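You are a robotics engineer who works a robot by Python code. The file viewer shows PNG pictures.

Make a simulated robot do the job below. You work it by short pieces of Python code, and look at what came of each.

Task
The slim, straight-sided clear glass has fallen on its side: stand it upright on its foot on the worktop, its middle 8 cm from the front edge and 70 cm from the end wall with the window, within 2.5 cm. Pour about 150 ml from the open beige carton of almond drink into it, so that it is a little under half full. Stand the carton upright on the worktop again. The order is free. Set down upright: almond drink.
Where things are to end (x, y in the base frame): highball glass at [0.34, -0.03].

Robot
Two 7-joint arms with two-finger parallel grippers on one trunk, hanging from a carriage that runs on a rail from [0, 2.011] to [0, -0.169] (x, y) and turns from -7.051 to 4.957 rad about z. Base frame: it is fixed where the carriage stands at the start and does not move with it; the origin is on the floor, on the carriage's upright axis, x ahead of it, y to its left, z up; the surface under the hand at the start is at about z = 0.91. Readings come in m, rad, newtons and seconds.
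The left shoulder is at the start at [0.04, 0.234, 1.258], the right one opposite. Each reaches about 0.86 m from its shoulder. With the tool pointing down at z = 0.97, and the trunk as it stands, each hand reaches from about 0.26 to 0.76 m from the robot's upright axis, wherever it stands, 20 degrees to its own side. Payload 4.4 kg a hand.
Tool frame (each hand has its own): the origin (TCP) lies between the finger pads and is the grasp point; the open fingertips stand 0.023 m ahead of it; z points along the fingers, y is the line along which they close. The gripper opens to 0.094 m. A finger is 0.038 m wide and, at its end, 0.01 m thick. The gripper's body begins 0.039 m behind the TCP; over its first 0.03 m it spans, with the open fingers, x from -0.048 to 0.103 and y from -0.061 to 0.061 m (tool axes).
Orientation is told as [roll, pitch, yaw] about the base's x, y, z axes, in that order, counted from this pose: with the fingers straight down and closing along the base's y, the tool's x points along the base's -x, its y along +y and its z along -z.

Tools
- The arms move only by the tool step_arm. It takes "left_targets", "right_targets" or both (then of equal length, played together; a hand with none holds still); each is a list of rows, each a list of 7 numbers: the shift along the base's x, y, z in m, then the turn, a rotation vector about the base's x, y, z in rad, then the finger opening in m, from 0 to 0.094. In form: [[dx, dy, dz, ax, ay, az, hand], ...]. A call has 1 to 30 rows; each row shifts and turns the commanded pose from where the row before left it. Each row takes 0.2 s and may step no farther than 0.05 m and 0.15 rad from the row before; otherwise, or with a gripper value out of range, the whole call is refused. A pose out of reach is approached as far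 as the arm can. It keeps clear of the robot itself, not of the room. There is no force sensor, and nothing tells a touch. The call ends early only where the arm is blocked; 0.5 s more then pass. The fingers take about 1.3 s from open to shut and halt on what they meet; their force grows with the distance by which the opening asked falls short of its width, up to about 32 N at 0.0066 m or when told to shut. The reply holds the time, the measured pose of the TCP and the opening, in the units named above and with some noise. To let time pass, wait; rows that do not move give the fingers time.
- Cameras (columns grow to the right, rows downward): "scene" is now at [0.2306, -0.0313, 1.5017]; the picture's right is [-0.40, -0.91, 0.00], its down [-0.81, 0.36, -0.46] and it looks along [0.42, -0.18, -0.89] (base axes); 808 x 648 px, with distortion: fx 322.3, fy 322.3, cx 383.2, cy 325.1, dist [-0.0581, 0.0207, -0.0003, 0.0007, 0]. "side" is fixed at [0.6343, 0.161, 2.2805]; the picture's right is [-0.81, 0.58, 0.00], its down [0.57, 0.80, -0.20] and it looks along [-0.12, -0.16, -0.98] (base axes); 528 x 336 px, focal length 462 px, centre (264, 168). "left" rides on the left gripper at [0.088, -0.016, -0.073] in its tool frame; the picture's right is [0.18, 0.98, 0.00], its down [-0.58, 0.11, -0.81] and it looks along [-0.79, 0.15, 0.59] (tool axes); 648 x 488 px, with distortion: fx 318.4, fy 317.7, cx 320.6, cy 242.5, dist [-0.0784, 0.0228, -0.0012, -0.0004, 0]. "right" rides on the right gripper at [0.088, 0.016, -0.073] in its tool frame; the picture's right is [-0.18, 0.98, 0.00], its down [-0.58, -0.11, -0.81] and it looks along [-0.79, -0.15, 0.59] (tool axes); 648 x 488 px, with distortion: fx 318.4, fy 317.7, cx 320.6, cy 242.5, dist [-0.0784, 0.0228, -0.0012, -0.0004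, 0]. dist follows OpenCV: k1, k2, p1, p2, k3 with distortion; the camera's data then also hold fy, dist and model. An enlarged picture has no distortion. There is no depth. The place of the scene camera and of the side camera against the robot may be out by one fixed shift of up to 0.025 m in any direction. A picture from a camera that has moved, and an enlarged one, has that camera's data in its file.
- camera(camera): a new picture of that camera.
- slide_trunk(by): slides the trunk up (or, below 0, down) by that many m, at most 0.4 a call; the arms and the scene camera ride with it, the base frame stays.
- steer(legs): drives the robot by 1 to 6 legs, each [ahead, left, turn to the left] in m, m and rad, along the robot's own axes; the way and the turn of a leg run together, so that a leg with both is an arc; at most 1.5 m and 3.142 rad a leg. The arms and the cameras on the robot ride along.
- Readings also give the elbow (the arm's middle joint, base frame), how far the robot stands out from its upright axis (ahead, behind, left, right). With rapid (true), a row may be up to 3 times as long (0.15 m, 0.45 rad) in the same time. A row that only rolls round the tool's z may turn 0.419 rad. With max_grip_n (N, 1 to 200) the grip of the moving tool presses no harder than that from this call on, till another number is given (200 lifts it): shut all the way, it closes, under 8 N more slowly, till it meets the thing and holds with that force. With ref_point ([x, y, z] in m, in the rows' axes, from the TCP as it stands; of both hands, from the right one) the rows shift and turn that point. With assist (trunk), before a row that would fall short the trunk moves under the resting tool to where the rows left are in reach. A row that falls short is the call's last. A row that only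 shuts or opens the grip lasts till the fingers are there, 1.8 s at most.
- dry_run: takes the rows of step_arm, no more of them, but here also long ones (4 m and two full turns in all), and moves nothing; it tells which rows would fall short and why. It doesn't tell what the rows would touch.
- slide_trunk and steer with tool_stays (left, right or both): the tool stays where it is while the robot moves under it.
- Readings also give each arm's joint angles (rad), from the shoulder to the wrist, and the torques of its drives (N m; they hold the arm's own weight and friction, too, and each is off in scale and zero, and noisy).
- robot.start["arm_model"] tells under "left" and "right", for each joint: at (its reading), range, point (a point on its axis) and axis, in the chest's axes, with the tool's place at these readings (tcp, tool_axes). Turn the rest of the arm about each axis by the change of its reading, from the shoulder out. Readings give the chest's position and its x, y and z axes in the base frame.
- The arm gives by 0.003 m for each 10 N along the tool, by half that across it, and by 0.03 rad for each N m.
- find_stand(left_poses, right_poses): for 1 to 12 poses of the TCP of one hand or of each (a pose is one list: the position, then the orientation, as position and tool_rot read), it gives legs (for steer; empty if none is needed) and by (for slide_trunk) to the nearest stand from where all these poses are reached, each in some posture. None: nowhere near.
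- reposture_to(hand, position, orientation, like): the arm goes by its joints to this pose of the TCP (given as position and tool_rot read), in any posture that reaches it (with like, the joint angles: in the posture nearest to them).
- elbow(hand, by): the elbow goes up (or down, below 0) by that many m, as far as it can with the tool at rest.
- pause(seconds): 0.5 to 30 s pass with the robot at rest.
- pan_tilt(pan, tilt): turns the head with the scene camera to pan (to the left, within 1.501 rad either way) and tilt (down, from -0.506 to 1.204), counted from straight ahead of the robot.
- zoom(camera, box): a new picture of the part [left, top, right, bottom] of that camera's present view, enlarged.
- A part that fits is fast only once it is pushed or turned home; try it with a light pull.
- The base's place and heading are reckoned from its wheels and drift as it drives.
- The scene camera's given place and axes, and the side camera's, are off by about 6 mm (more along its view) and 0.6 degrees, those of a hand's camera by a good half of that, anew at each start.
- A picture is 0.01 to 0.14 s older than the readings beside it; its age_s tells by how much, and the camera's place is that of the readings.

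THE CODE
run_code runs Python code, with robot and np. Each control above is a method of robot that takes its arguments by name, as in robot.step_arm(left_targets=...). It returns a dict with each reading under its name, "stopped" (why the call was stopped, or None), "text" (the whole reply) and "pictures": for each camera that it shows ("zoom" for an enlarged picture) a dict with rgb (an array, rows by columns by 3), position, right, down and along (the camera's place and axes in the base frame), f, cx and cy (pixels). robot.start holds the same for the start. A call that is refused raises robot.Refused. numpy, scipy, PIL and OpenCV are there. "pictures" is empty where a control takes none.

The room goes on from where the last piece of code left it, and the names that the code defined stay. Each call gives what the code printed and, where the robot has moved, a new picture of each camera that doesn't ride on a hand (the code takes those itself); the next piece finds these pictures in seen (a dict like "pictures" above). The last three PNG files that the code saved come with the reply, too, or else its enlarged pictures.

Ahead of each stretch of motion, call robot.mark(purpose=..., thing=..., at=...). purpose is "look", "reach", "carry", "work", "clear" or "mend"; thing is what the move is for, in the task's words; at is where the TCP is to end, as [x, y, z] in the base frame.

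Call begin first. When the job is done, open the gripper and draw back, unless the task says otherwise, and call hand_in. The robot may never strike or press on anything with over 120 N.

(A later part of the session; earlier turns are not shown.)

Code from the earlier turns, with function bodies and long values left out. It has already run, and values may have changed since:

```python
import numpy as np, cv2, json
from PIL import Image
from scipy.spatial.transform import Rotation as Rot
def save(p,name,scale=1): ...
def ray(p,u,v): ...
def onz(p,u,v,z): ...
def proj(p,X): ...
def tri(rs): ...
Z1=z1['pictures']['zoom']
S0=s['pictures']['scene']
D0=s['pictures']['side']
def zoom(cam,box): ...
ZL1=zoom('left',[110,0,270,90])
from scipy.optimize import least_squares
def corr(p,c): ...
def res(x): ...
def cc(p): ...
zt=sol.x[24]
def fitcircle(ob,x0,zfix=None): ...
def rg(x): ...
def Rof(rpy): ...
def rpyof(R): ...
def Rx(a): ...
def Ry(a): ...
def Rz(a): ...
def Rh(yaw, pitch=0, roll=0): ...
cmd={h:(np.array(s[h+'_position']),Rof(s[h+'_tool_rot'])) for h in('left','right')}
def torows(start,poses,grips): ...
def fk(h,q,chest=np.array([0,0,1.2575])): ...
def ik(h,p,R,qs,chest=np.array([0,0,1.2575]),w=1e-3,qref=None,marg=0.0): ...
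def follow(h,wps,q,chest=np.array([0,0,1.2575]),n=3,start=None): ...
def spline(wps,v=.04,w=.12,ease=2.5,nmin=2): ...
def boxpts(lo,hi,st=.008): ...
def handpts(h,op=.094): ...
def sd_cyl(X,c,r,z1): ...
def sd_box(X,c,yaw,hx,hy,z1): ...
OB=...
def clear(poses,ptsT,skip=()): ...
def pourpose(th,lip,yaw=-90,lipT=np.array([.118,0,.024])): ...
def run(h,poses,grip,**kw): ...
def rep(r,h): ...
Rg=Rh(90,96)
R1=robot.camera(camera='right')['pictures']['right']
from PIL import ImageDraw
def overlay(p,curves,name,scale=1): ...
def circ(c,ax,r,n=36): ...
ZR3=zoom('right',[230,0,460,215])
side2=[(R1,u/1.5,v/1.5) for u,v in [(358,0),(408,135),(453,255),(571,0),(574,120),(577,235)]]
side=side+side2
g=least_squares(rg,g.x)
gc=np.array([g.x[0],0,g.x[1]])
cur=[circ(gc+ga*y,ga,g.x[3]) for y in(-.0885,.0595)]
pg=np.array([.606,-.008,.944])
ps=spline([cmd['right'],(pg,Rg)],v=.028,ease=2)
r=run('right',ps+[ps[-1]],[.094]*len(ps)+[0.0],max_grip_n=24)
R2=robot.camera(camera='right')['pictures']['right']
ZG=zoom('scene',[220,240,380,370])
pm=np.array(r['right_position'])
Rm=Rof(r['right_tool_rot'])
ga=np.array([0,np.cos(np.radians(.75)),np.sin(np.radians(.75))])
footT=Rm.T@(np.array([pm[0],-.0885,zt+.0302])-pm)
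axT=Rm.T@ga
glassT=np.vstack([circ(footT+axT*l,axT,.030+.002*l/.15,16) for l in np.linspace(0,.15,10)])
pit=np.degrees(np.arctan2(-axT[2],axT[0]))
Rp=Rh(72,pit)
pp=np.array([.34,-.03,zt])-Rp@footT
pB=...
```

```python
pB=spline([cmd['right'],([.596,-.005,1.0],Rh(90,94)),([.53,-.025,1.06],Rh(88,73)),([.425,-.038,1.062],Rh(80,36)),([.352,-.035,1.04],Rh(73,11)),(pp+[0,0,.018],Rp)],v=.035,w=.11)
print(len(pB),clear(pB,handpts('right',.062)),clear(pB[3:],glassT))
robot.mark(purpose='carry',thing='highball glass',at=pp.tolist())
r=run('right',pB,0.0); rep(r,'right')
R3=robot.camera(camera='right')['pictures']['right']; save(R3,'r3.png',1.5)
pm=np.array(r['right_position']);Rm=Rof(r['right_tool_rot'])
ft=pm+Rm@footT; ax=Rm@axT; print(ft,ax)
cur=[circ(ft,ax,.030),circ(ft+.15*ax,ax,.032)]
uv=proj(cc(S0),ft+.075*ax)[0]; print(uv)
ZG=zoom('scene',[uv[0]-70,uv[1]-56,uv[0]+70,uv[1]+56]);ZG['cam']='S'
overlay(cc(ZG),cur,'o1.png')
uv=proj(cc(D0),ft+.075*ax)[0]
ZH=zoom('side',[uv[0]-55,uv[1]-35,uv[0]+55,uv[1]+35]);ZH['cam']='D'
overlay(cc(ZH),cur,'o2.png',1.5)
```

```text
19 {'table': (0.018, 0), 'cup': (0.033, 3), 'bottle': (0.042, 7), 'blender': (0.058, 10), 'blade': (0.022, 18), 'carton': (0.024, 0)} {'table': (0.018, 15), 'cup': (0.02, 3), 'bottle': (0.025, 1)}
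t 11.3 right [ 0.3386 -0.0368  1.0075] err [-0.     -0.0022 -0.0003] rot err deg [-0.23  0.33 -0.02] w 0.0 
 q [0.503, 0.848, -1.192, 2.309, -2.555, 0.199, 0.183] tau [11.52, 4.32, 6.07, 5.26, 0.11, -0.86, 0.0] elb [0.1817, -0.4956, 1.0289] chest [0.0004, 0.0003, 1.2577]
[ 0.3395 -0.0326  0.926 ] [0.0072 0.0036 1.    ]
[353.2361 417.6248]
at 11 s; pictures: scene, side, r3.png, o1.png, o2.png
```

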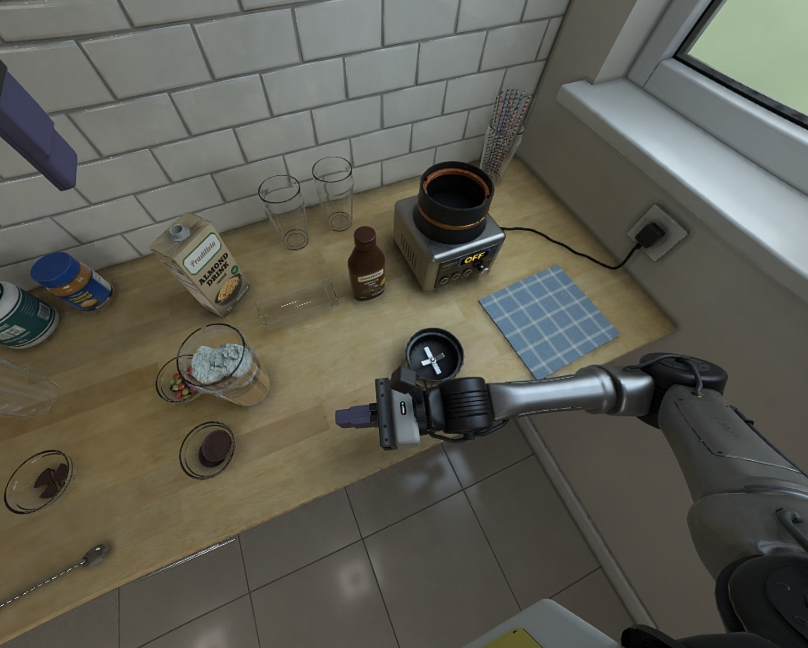

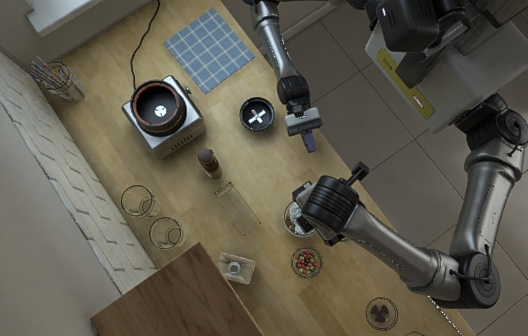

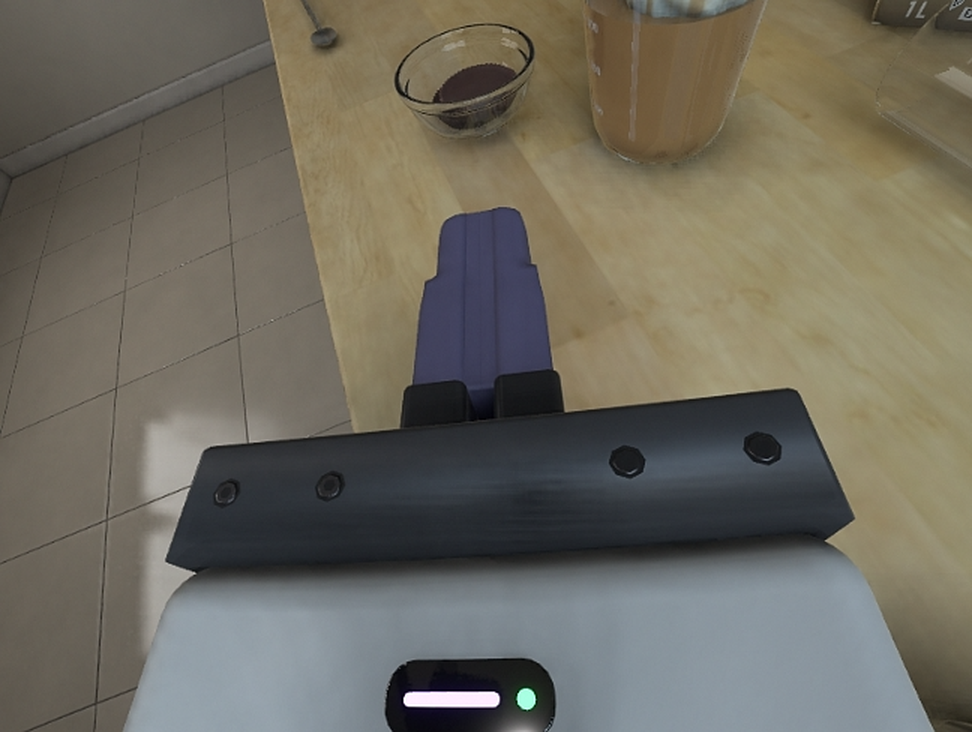

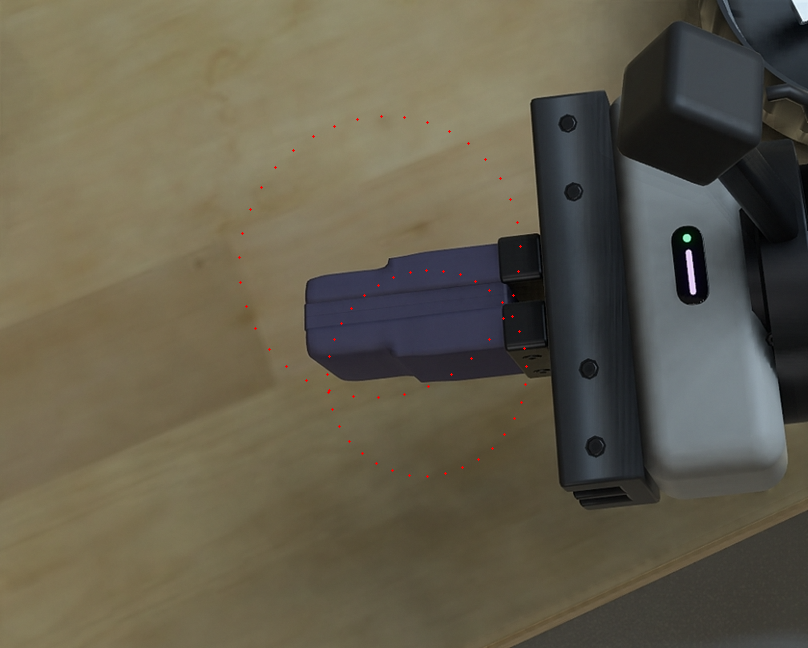

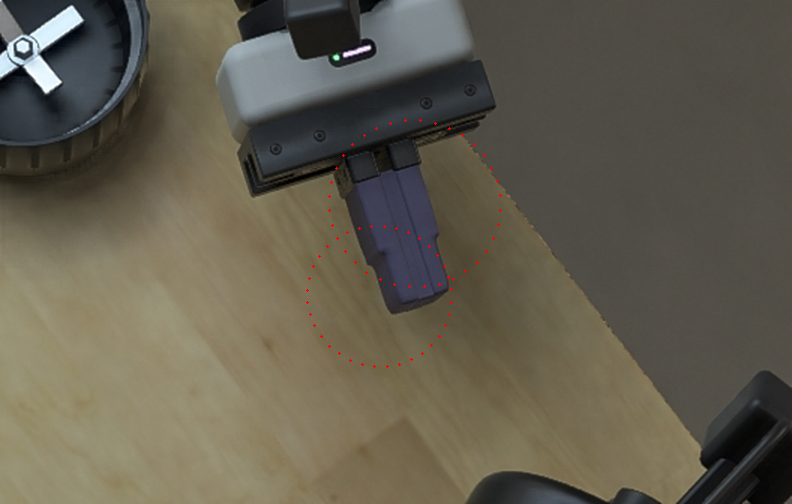

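```python
Z1b=zoom('scene',[230,250,370,360]);Z1b['cam']='S'
ZL1b=zoom('left',[110,0,270,90]);ZL1b['cam']='L'
Z3b=zoom('side',[195,170,285,245]);Z3b['cam']='D'
print(r['text'])
```

```text
time_s: 11.3
left_position: [0.498, 0.1437, 1.3712]
left_tool_rot: [0.001, -0.001, 0.001]
left_gripper_width: 0.0939
left_joint angles: [1.93, 0.529, -1.297, 1.566, -1.23, 2.009, -1.983]
left_joint torques: [17.99, -3.17, 7.42, -1.42, -0.15, -0.04, 0.02]
left_elbow: [0.3571, 0.3991, 1.3842]
right_position: [0.3386, -0.0368, 1.0075]
right_tool_rot: [-0.034, 1.444, -1.919]
right_gripper_width: 0.0
right_joint angles: [0.503, 0.848, -1.192, 2.309, -2.555, 0.199, 0.183]
right_joint torques: [11.52, 4.32, 6.07, 5.26, 0.11, -0.86, 0.0]
right_elbow: [0.1817, -0.4956, 1.0289]
right joints allow a turn about the tool's z of: [3.84, -3.491]
trunk travel left (down, up): [-0.475, 0.295]
robot x, y, heading: [-0.0011, 0.001, -0.002]
stands out: [0.548, 0.094, 0.475, 0.572]
chest position: [0.0004, 0.0003, 1.2577]
chest axes: [[1.0, 0.0, -0.0001], [0.0, 1.0, 0.0], [0.0001, 0.0, 1.0]]
head pan, tilt: [-0.415, 1.098]
at 11 s; pictures: 040_zoom.png, 041_zoom.png, 042_zoom.png
```

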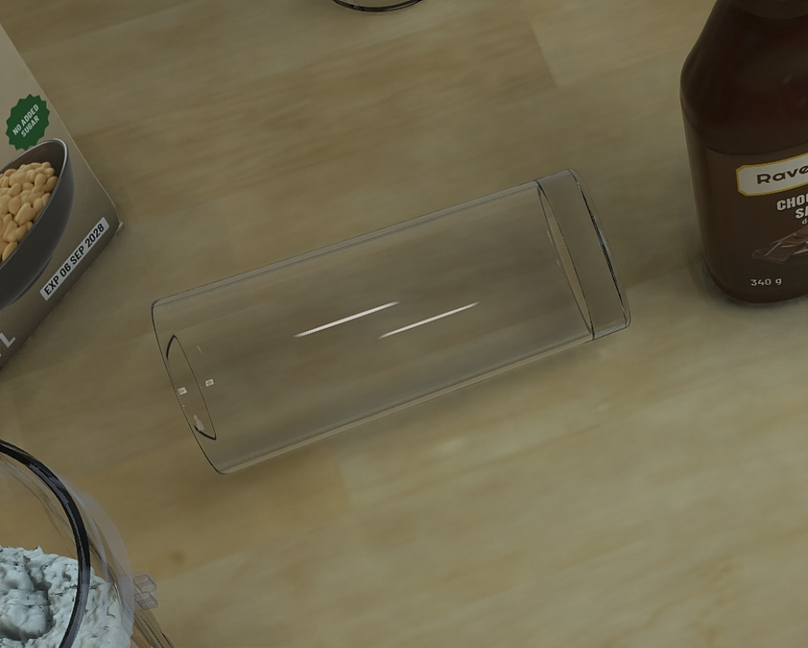

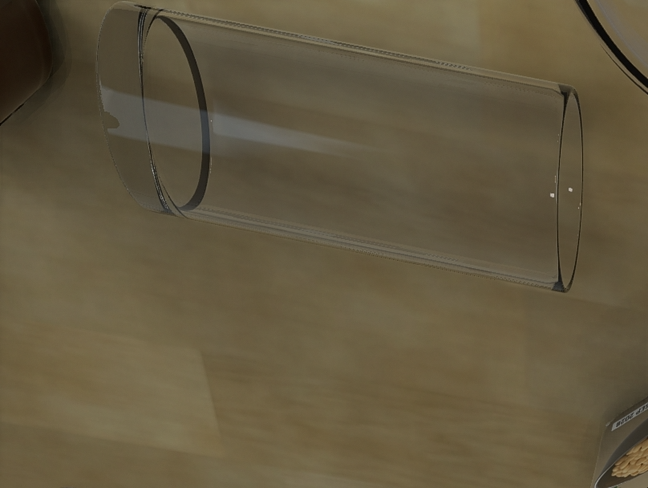

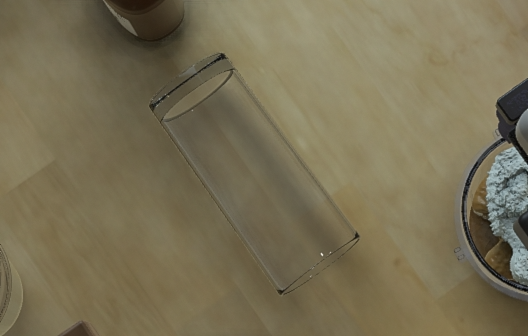

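```python
zc=.9395
for nm,p,uvs in [('old S',Z1,[(167,303),(236,472),(587,172),(643,330)]),('new S',Z1b,[(153,303),(222,473),(573,169),(629,328)]),('old L',ZL1,[(560,78),(553,284),(160,203)]),('new L',ZL1b,[(570,85),(564,292),(175,215)]),('new D',Z3b,[(280,294),(359,236),(150,106),(222,52)])]:
    print(nm,[onz(cc(p),*uv,zc)[:2] for uv in uvs])
ZG0=Image.open('zg.png')
# rim as seen at the grip
rim=[(201,140),(215,85),(262,30),(300,4),(220,190),(270,221),(350,220),(470,193),(570,150),(630,90),(659,35),(655,5)]
def rr(x):
    out=[]
    for u,v in rim:
        o,d=ray(R2,u/1.5,v/1.5); X=o+d*(x[1]-o[1])/d[1]; out.append(np.hypot(X[0]-x[0],X[2]-x[2])-x[3])
    return out+[(x[2]-x[3]-zt)*.3]
o=least_squares(rr,[.606,.06,.94,.032]);print(o.x,o.fun)
```

```text
old S [array([0.6433, 0.0645]), array([0.5685, 0.0581]), array([ 0.6397, -0.0904]), array([ 0.5681, -0.0868])]
new S [array([0.6454, 0.069 ]), array([0.5701, 0.0625]), array([ 0.6431, -0.0862]), array([ 0.5709, -0.0827])]
old L [array([0.5716, 0.0609]), array([0.6393, 0.0583]), array([ 0.6379, -0.0846])]
new L [array([0.5728, 0.0643]), array([0.6412, 0.0625]), array([ 0.641, -0.08 ])]
new D [array([0.6379, 0.0641]), array([0.5755, 0.0635]), array([ 0.6367, -0.0841]), array([ 0.5783, -0.086 ])]
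[0.608  0.0569 0.9406 0.0316] [-0.0014 -0.0009  0.0006  0.0009 -0.0002  0.0011  0.0005  0.0002  0.0005
 -0.0006 -0.0003 -0.0003  0.0002]
at 11 s; pictures: none, as the robot has not moved
```

```python
pg=np.array([.6075,-.019,.941]); Rg=Rh(90,96)
pC=spline([cmd['right'],([.40,-.04,1.05],Rh(78,30)),([.52,-.032,1.07],Rh(88,74)),([.595,-.02,1.045],Rh(90,94)),(pg+[0,0,.05],Rg),(pg,Rg)],v=.035,w=.125,ease=3)
print(len(pC),clear(pC,handpts('right')))
for p_,R_ in pC[-9:]: print(p_, np.degrees(Rot.from_matrix(R_@Rg.T).as_rotvec()).round(1))
```

```text
19 {'table': (0.008, 18), 'cup': (0.046, 18), 'bottle': (0.047, 10), 'blade': (0.026, 0), 'carton': (0.03, 16)}
[ 0.5114 -0.0328  1.0699] [25.1 -0.5 -2.4]
[ 0.5313 -0.0306  1.0692] [18.3 -0.3 -1.5]
[ 0.557  -0.0264  1.064 ] [11.4 -0.1 -0.8]
[ 0.5855 -0.0214  1.0527] [ 4.5 -0.  -0.2]
[ 0.6027 -0.0194  1.0252] [0.4 0.  0.1]
[ 0.6075 -0.019   0.9918] [0. 0. 0.]
[ 0.6075 -0.019   0.9636] [-0. -0. -0.]
[ 0.6075 -0.019   0.9466] [-0. -0. -0.]
[ 0.6075 -0.019   0.941 ] [ 0. -0. -0.]
at 11 s; pictures: none, as the robot has not moved
```

```python
robot.mark(purpose='mend',thing='highball glass',at=pg.tolist())
r=run('right',pC+[pC[-1]]*3,[.094]*len(pC)+[0.0]*3,max_grip_n=200); rep(r,'right')
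R4=robot.camera(camera='right')['pictures']['right']; save(R4,'r4.png',1.5)
ZG=zoom('scene',[220,240,380,370]); save(ZG,'zg2.png')
```

```text
t 16.9 right [ 0.6076 -0.0204  0.9411] err [ 0.0001 -0.0014  0.0001] rot err deg [-0.02 -0.06 -0.06] w 0.0618 
 q [1.389, 0.119, -1.744, 1.084, -1.7, 1.403, -0.567] tau [25.42, -1.3, 7.73, -0.56, 0.02, -0.01, -0.07] elb [0.4064, -0.2491, 1.1866] chest [0.0012, -0.0009, 1.26]
at 17 s; pictures: scene, side, r4.png, zg2.png
```

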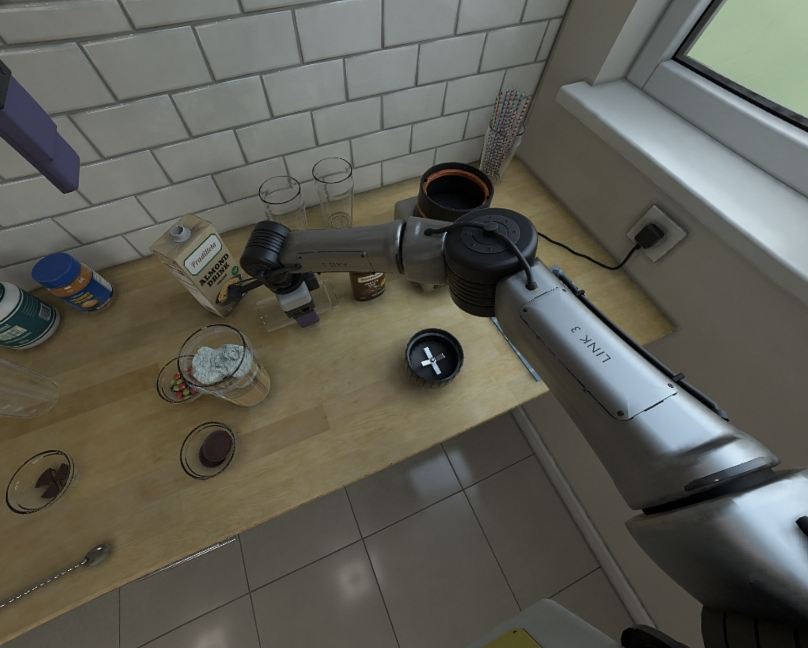

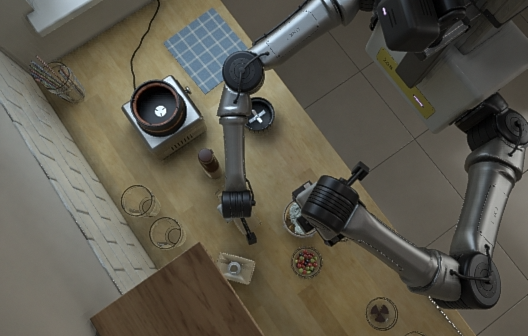

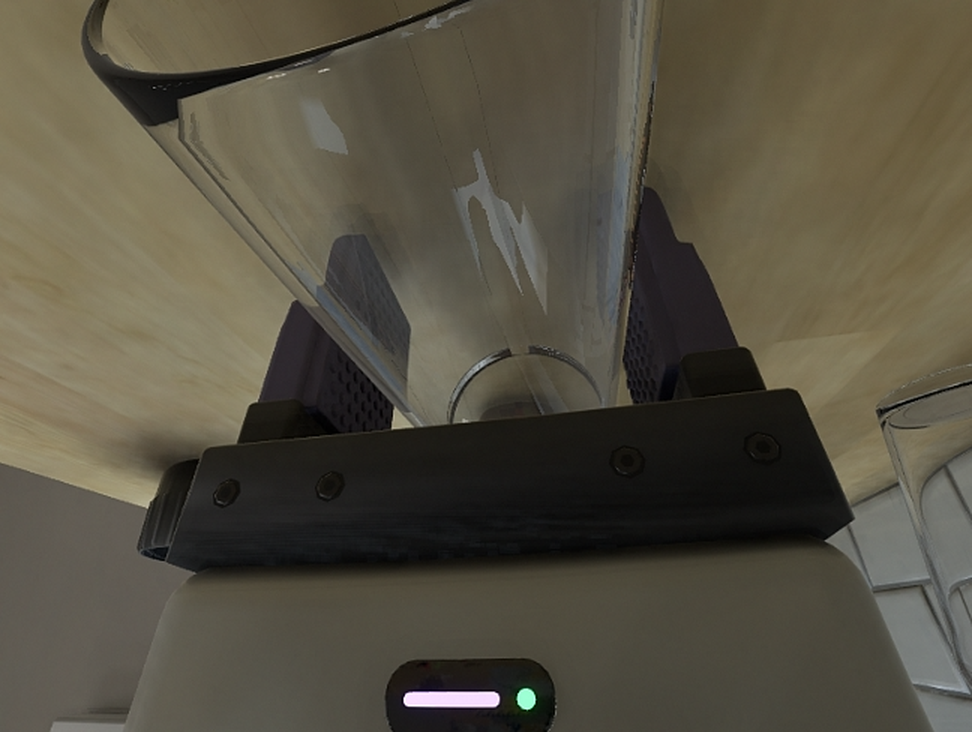

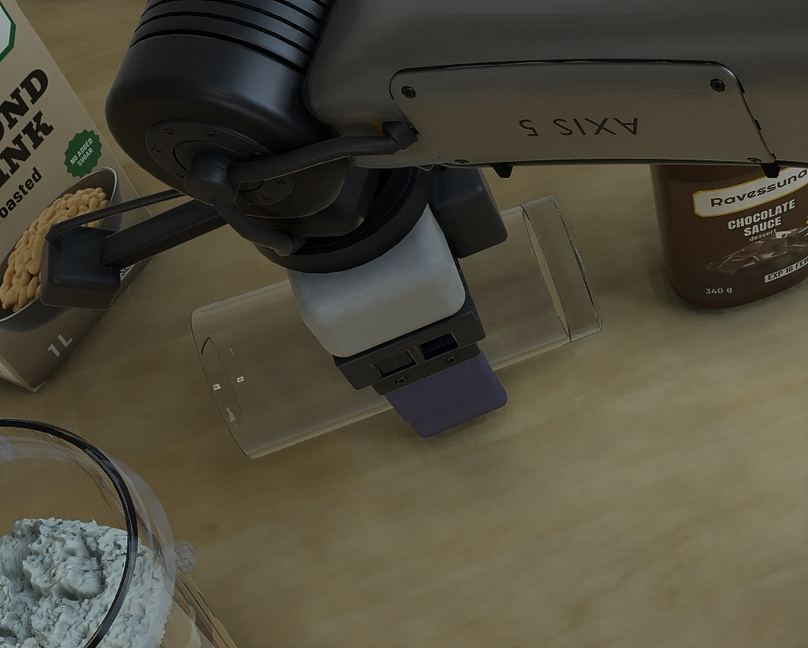

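```python
pm=np.array(r['right_position']);Rm=Rof(r['right_tool_rot'])
footT=Rm.T@(np.array([pm[0],-.0843,zt+.0302])-pm); axT=Rm.T@ga; print(footT,axT)
glassT=np.vstack([circ(footT+axT*l,axT,.030+.002*l/.15,16) for l in np.linspace(0,.15,10)])
pit=np.degrees(np.arctan2(-axT[2],axT[0])); Rp=Rh(72,pit); pp=np.array([.34,-.03,zt])-Rp@footT; print(pit,pp)
robot.mark(purpose='carry',thing='highball glass',at=pp.tolist())
r=run('right',spline([cmd['right'],(pg+[0,0,.025],Rg)],v=.01,ease=2),0.0); rep(r,'right')
R5=robot.camera(camera='right')['pictures']['right']; save(R5,'r5.png',1.5)
ZG=zoom('scene',[220,240,380,370]); save(ZG,'zg3.png')
```

```text
[-0.0633  0.0001  0.0092] [ 0.993  -0.0011 -0.1178]
6.766122519687386 [ 0.3394 -0.0316  0.9723]
t 18.3 right [ 0.6073 -0.0191  0.9671] err [-0.0002 -0.0001  0.0011] rot err deg [ 0.1   0.06 -0.07] w 0.0618 
 q [1.426, 0.131, -1.728, 1.114, -1.681, 1.438, -0.559] tau [26.97, -2.47, 9.34, -1.13, 0.01, 0.2, -0.17] elb [0.4098, -0.2508, 1.2004] chest [0.001, -0.0009, 1.26]
at 18 s; pictures: scene, side, r5.png, zg3.png
```

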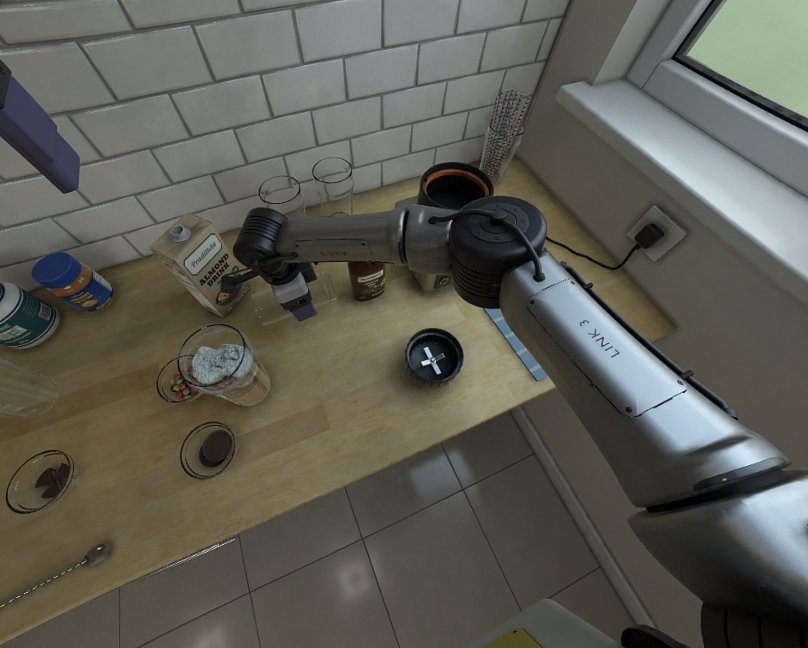

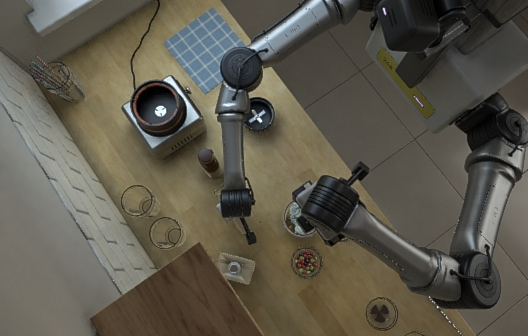

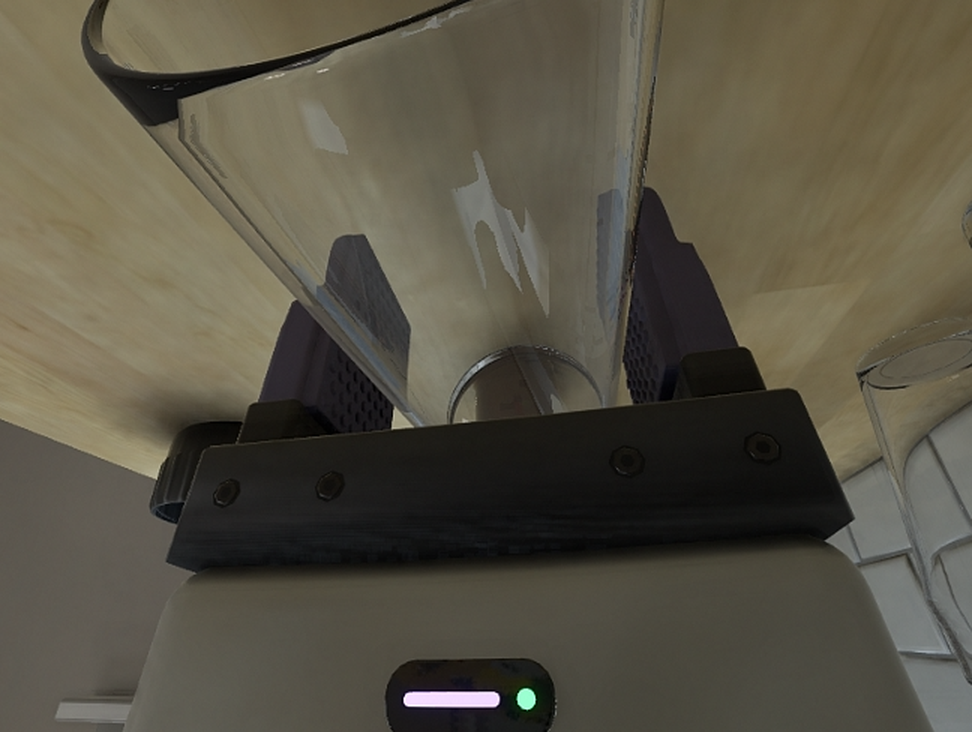

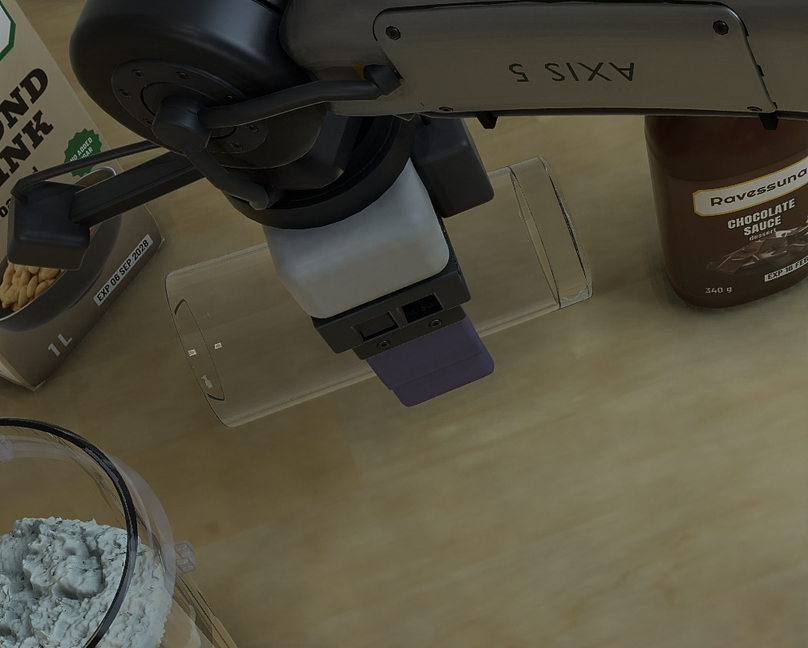

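```python
Rp=Rh(70,pit); pp=np.array([.34,-.03,zt])-Rp@footT
pB=spline([cmd['right'],([.595,-.022,1.01],Rh(90,92)),([.53,-.048,1.055],Rh(88,70)),([.425,-.05,1.05],Rh(79,35)),([.352,-.035,1.025],Rh(71,11)),(pp+[0,0,.015],Rp)],v=.03,w=.10)
c1=clear(pB+[(pp,Rp)],handpts('right',.062)); c2=clear(pB,glassT); print(len(pB),c1,c2)
assert min(v[0] for k,v in c1.items() if k!='table')>.014 and min(v[0] for k,v in c2.items() if k!='table')>.018
r=run('right',pB,0.0); rep(r,'right')
R6=robot.camera(camera='right')['pictures']['right']; save(R6,'r6.png',1.5)
pm=np.array(r['right_position']);Rm=Rof(r['right_tool_rot'])
ft=pm+Rm@footT; ax=Rm@axT; print(ft,ax)
cur=[circ(ft,ax,.030),circ(ft+.15*ax,ax,.032)]
uv=proj(cc(S0),ft+.075*ax)[0]
ZG=zoom('scene',[uv[0]-70,uv[1]-56,uv[0]+70,uv[1]+56]);ZG['cam']='S'
overlay(cc(ZG),cur,'o1.png')
uv=proj(cc(D0),ft+.075*ax)[0]
ZH=zoom('side',[uv[0]-55,uv[1]-35,uv[0]+55,uv[1]+35]);ZH['cam']='D'
overlay(cc(ZH),cur,'o2.png',1.5)
```

```text
20 {'table': (0.021, 20), 'cup': (0.044, 3), 'bottle': (0.02, 6), 'blender': (0.043, 10), 'blade': (0.003, 20), 'carton': (0.032, 0)} {'table': (0.015, 19), 'cup': (0.028, 7), 'bottle': (0.018, 4), 'carton': (0.06, 0)}
Traceback (most recent call last):
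  File "code22", line 5, in <module>
    assert min(v[0] for k,v in c1.items() if k!='table')>.014 and min(v[0] for k,v in c2.items() if k!='table')>.018
           ^^^^^^^^^^^^^^^^^^^^^^^^^^^^^^^^^^^^^^^^^^^^^^^^^^^^^^^^^^^^^^^^^^^^^^^^^^^^^^^^^^^^^^^^^^^^^^^^^^^^^^^^^
AssertionError
at 18 s; pictures: none, as the robot has not moved
```

```python
Rp=Rh(58,pit); pp=np.array([.34,-.03,zt])-Rp@footT
pB=spline([cmd['right'],([.593,-.018,1.01],Rh(90,93)),([.525,-.04,1.058],Rh(85,71)),([.425,-.045,1.05],Rh(72,36)),([.352,-.034,1.025],Rh(60,11)),(pp+[0,0,.015],Rp)],v=.03,w=.10)
c1=clear(pB+[(pp,Rp)],handpts('right',.062)); c2=clear(pB,glassT); print(len(pB),c1,c2)
assert min(v[0] for k,v in c1.items() if k!='table')>.014 and min(v[0] for k,v in c2.items() if k!='table')>.018
t=robot.dry_run(right_targets=torows(cmd['right'],pB+[(pp,Rp),(pp-.07*Rp[:,2],Rp)],0))['text']; print(t); assert 'every row' in t
robot.mark(purpose='carry',thing='highball glass',at=pp.tolist())
r=run('right',pB,0.0); rep(r,'right')
R6=robot.camera(camera='right')['pictures']['right']; save(R6,'r6.png',1.5)
pm=np.array(r['right_position']);Rm=Rof(r['right_tool_rot'])
ft=pm+Rm@footT; ax=Rm@axT; print(ft,ax)
cur=[circ(ft,ax,.030),circ(ft+.15*ax,ax,.032)]
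uv=proj(cc(S0),ft+.075*ax)[0]
ZG=zoom('scene',[uv[0]-70,uv[1]-56,uv[0]+70,uv[1]+56]);ZG['cam']='S'
overlay(cc(ZG),cur,'o1.png')
uv=proj(cc(D0),ft+.075*ax)[0]
ZH=zoom('side',[uv[0]-55,uv[1]-35,uv[0]+55,uv[1]+35]);ZH['cam']='D'
overlay(cc(ZH),cur,'o2.png',1.5)
```

```text
21 {'table': (0.021, 21), 'cup': (0.038, 3), 'bottle': (0.03, 6), 'blender': (0.058, 10), 'blade': (0.026, 19), 'carton': (0.031, 0)} {'table': (0.015, 20), 'cup': (0.021, 6), 'bottle': (0.027, 4), 'carton': (0.06, 0)}
every row is in reach
t 23.0 right [ 0.3407 -0.031   0.9874] err [0.0017 0.0004 0.0001] rot err deg [ 0.06 -0.04  0.07] w 0.0618 
 q [0.112, 0.672, -0.873, 2.328, -2.852, 0.372, 0.227] tau [8.53, 2.5, 4.67, 7.05, 0.09, -1.32, -0.09] elb [0.0937, -0.4479, 0.9542] chest [-0.0002, -0.0004, 1.2567]
[ 0.3417 -0.0295  0.9235] [-0.0017 -0.0005  1.    ]
at 23 s; pictures: scene, side, r6.png, o1.png, o2.png
```

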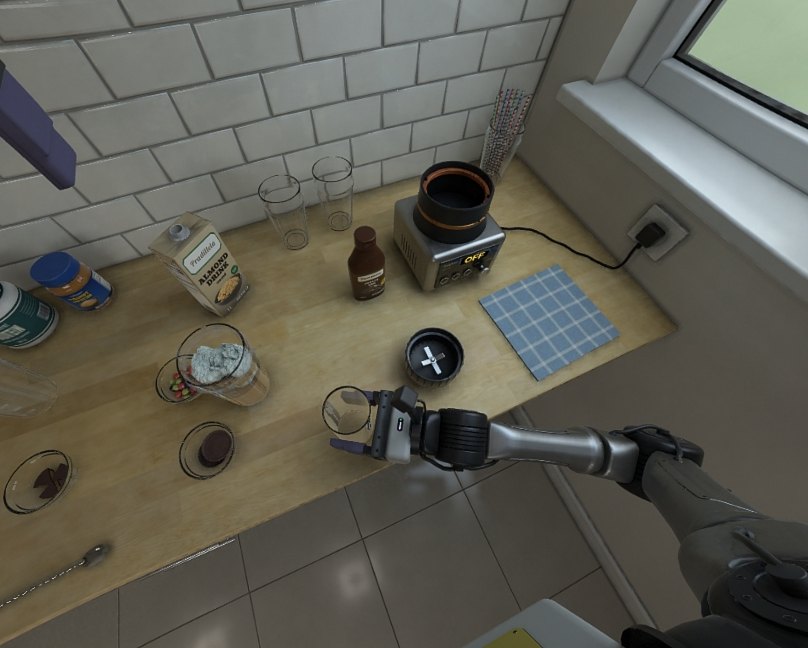

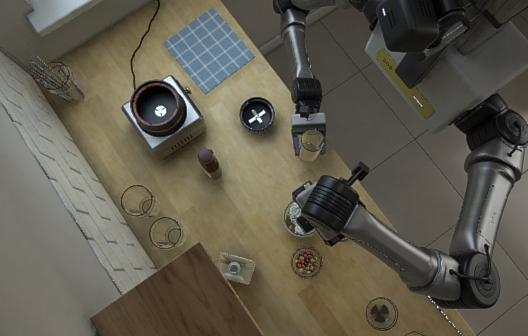

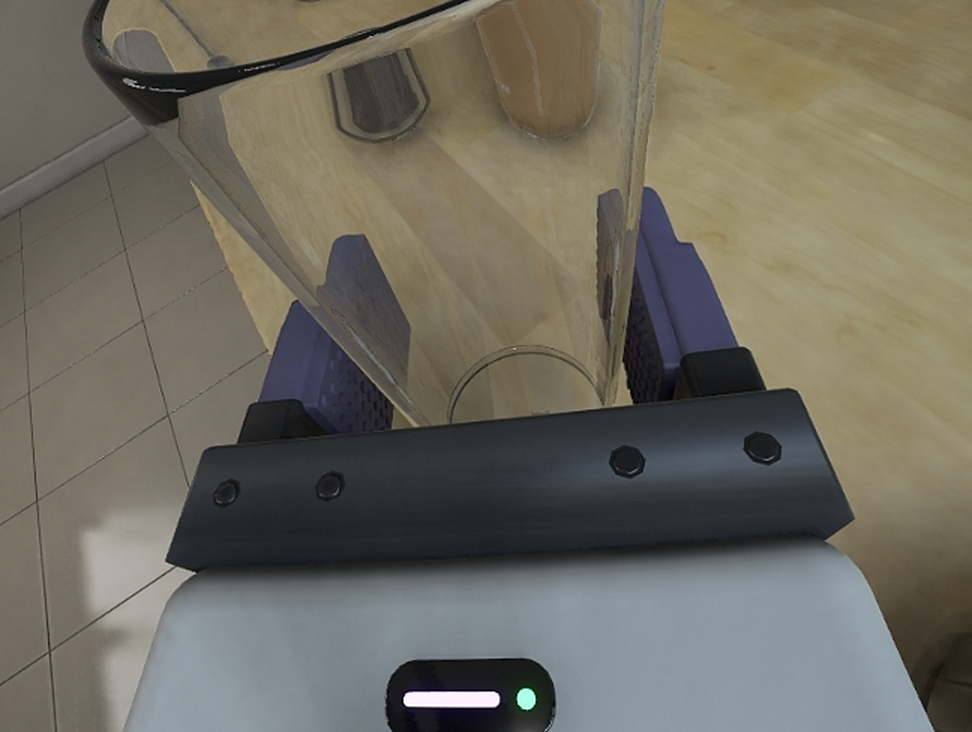

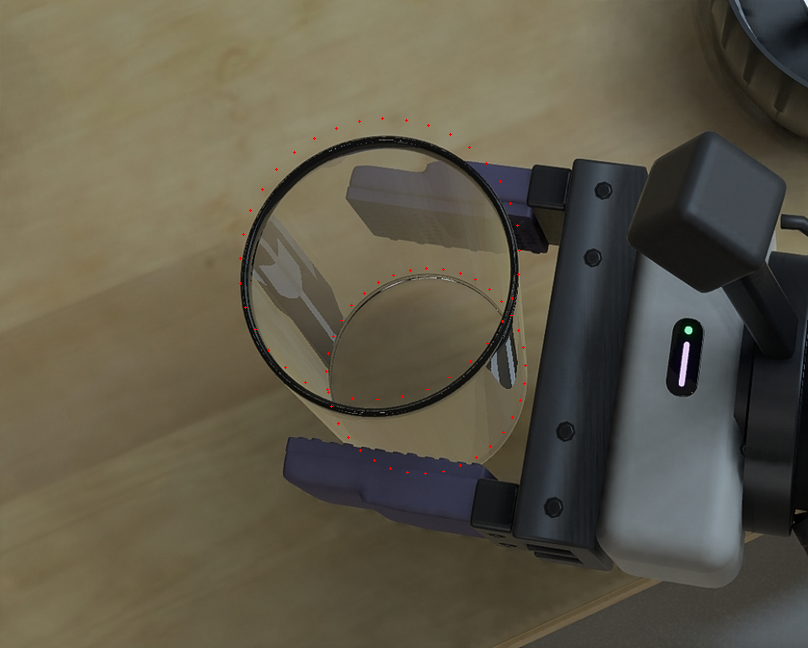

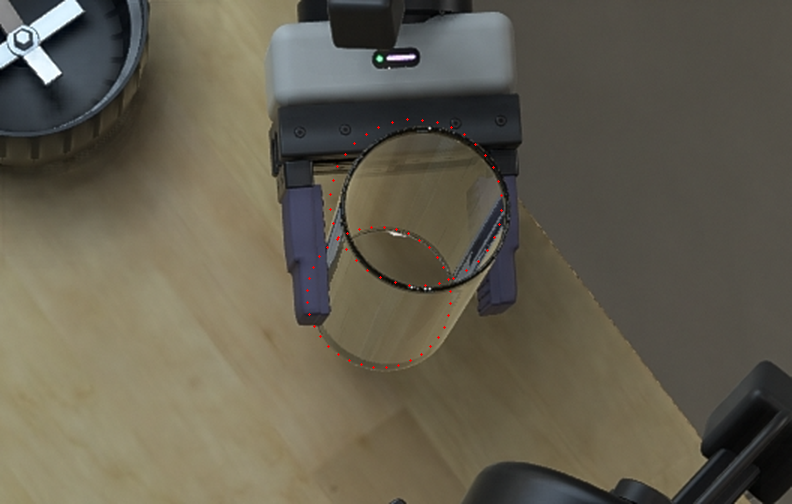

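```python
pset=pp+[0,0,-.0005]
ps=spline([cmd['right'],(pset,Rp)],v=.005,ease=2)
Rv=Rh(84,-4); pv=np.array([.322,-.165,1.075])
pD=spline([(pset,Rp),(pset-.04*Rp[:,2]+[0,0,.003],Rp),(pset-.075*Rp[:,2]+[.004,0,.022],Rh(62,pit)),(pv,Rv)],v=.03,w=.09)
OB['glass']=lambda X:sd_cyl(X,[.34,-.03],.032,1.058)
print(len(pD),clear(pD,handpts('right')))
t=robot.dry_run(right_targets=torows(cmd['right'],ps+pD,0))['text']; print(t)
r=run('right',ps,0.0); rep(r,'right')
R7=robot.camera(camera='right')['pictures']['right']; save(R7,'r7.png',1.5)
```

```text
10 {'table': (0.021, 0), 'blade': (0.023, 3), 'glass': (0.012, 0)}
every row is in reach
t 24.4 right [ 0.3385 -0.0316  0.9773] err [-0.0005 -0.0002  0.0055] rot err deg [0.54 0.26 0.33] w 0.0618 
 q [0.028, 0.621, -0.791, 2.304, -2.66, 0.367, -0.014] tau [2.55, 5.07, 2.86, -0.24, -0.55, 1.43, -0.43] elb [0.0684, -0.4316, 0.9418] chest [0.0001, 0.001, 1.2594]
at 24 s; pictures: scene, side, r7.png
```

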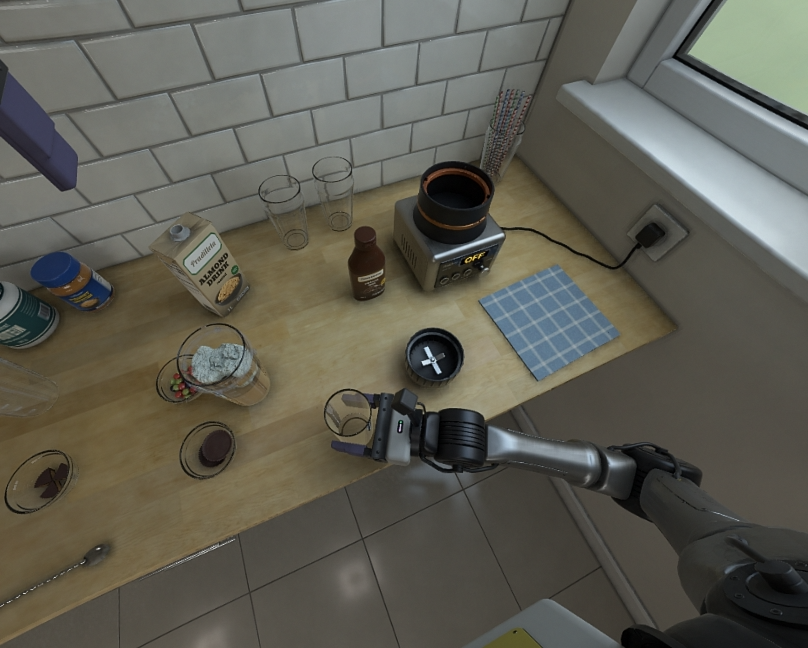

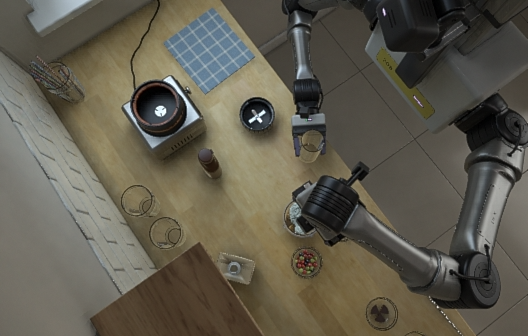

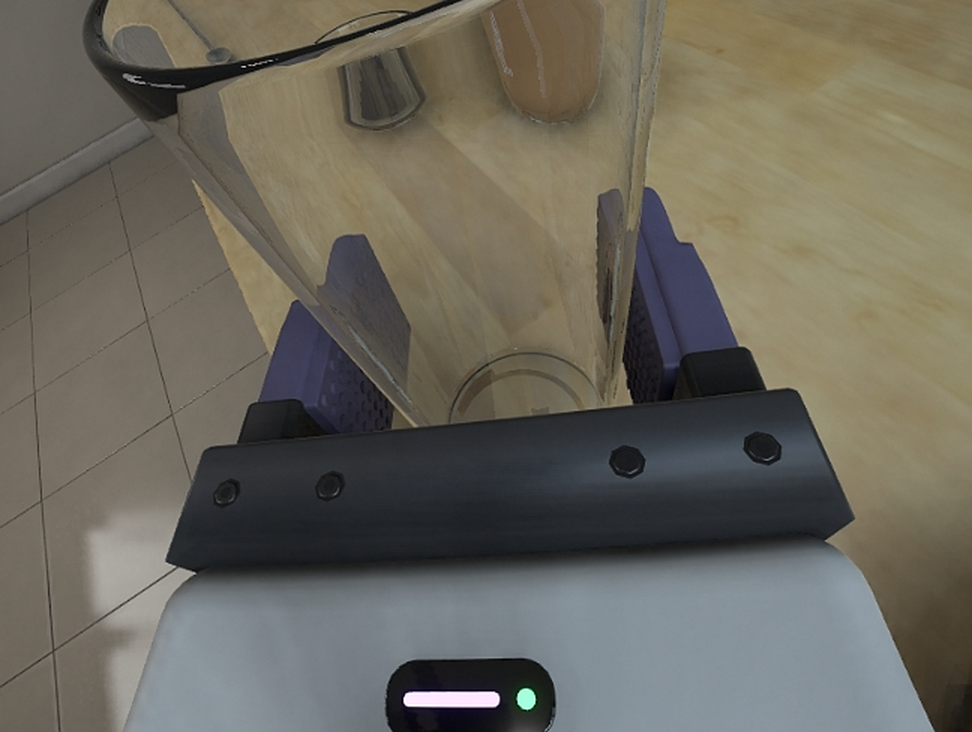

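```python
prel=pset+[0,0,.0055]
pD=spline([(prel,Rp),(prel-.04*Rp[:,2]+[0,0,.003],Rp),(prel-.075*Rp[:,2]+[.004,0,.022],Rh(62,pit)),(pv,Rv)],v=.03,w=.09)
robot.mark(purpose='clear',thing='highball glass',at=pv.tolist())
r=run('right',[(prel,Rp),(prel,Rp)],[0.0,.094]); rep(r,'right')
assert r['right_gripper_width']>.088
r=run('right',pD,.094); rep(r,'right')
R8=robot.camera(camera='right')['pictures']['right']; save(R8,'r8.png',1.5)
ZG=zoom('scene',[285,360,425,472]);ZG['cam']='S'; save(ZG,'zg.png')
ZH=zoom('side',[257,110,367,180]);ZH['cam']='D'; save(ZH,'zh.png',1.5)
```

```text
t 25.5 right [ 0.3377 -0.0321  0.9766] err [-0.0013 -0.0007 -0.0007] rot err deg [-0.11  0.01 -0.21] w 0.0941 
 q [0.017, 0.611, -0.782, 2.307, -2.676, 0.382, -0.017] tau [6.12, 2.2, 3.83, 6.25, 0.06, -0.95, -0.06] elb [0.0688, -0.4291, 0.938] chest [0.0002, 0.0008, 1.2591]
t 28.3 right [ 0.3216 -0.1659  1.0749] err [-0.0004 -0.0009 -0.0001] rot err deg [-0.33  0.16  0.25] w 0.0941 
 q [1.257, 1.283, -1.937, 2.313, -2.726, -0.557, 0.552] tau [9.65, 2.27, 7.18, 2.43, 0.51, -0.8, -0.15] elb [0.1657, -0.5842, 1.2107] chest [0.0004, -0.0002, 1.2602]
at 28 s; pictures: scene, side, r8.png, zg.png, zh.png
```

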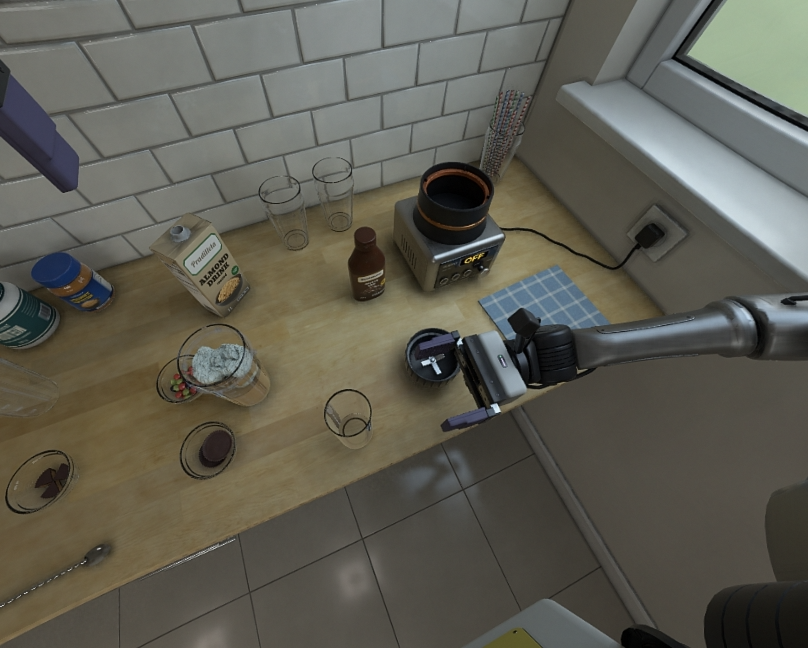

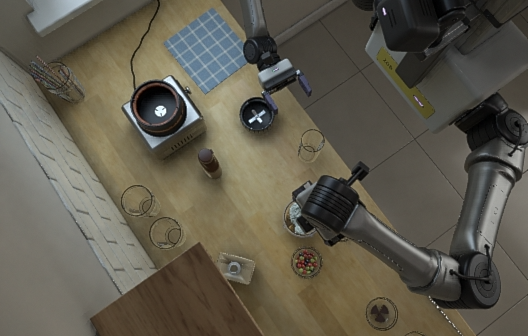

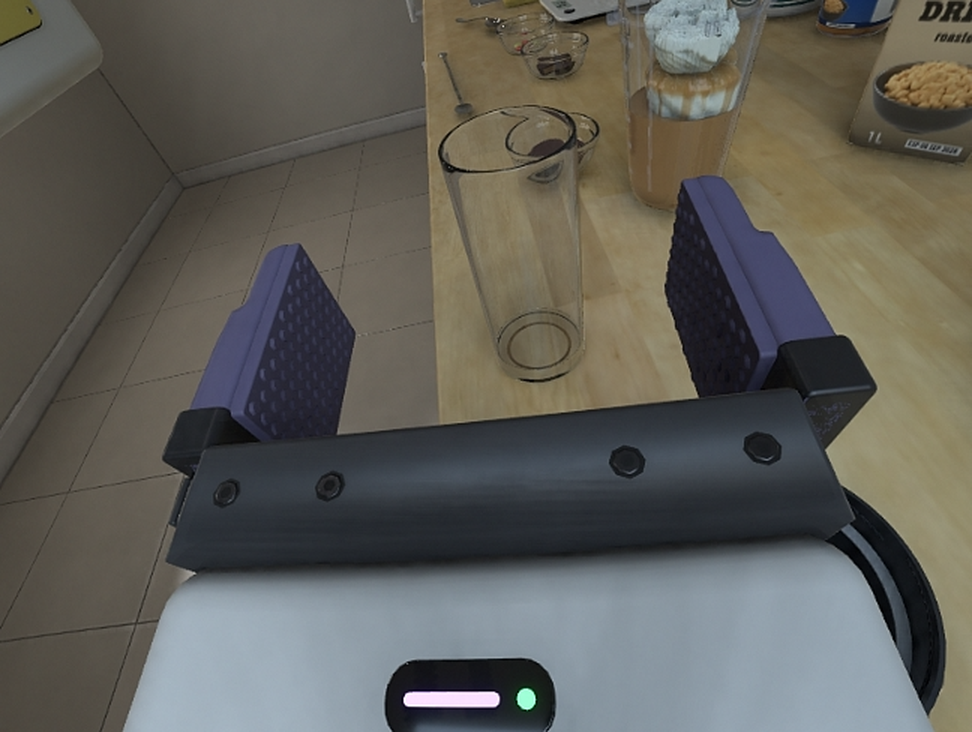

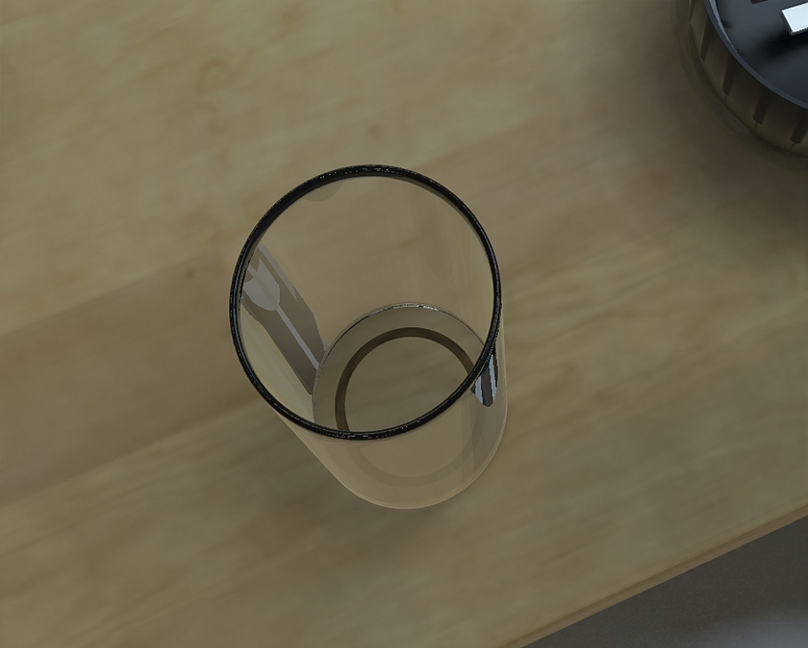

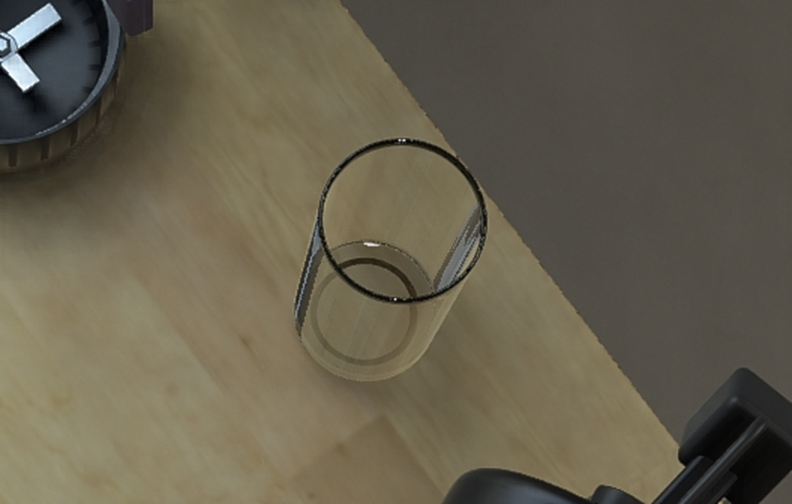

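```python
ZRa=zoom('right',[280,55,400,145]); ZRb=zoom('right',[305,185,415,268]); 
save(ZRa,'a.png',1.5);save(ZRb,'b.png',1.5)
ZS7=zoom('scene',[315,380,385,456]);ZS7['cam']='S';save(ZS7,'c.png',1.3)
print({a:b for a,b in ZRa.items() if a!='rgb'})
```

```text
{'position': array([ 0.3293, -0.2463,  1.1576]), 'right': array([ 0.9787, -0.0898, -0.185 ]), 'down': array([-0.1884, -0.7524, -0.6313]), 'along': array([-0.0825,  0.6526, -0.7532]), 'f': 1636.8, 'cx': 220.8, 'cy': 993.2, 'age_s': 0.046}
at 28 s; pictures: a.png, b.png, c.png
```

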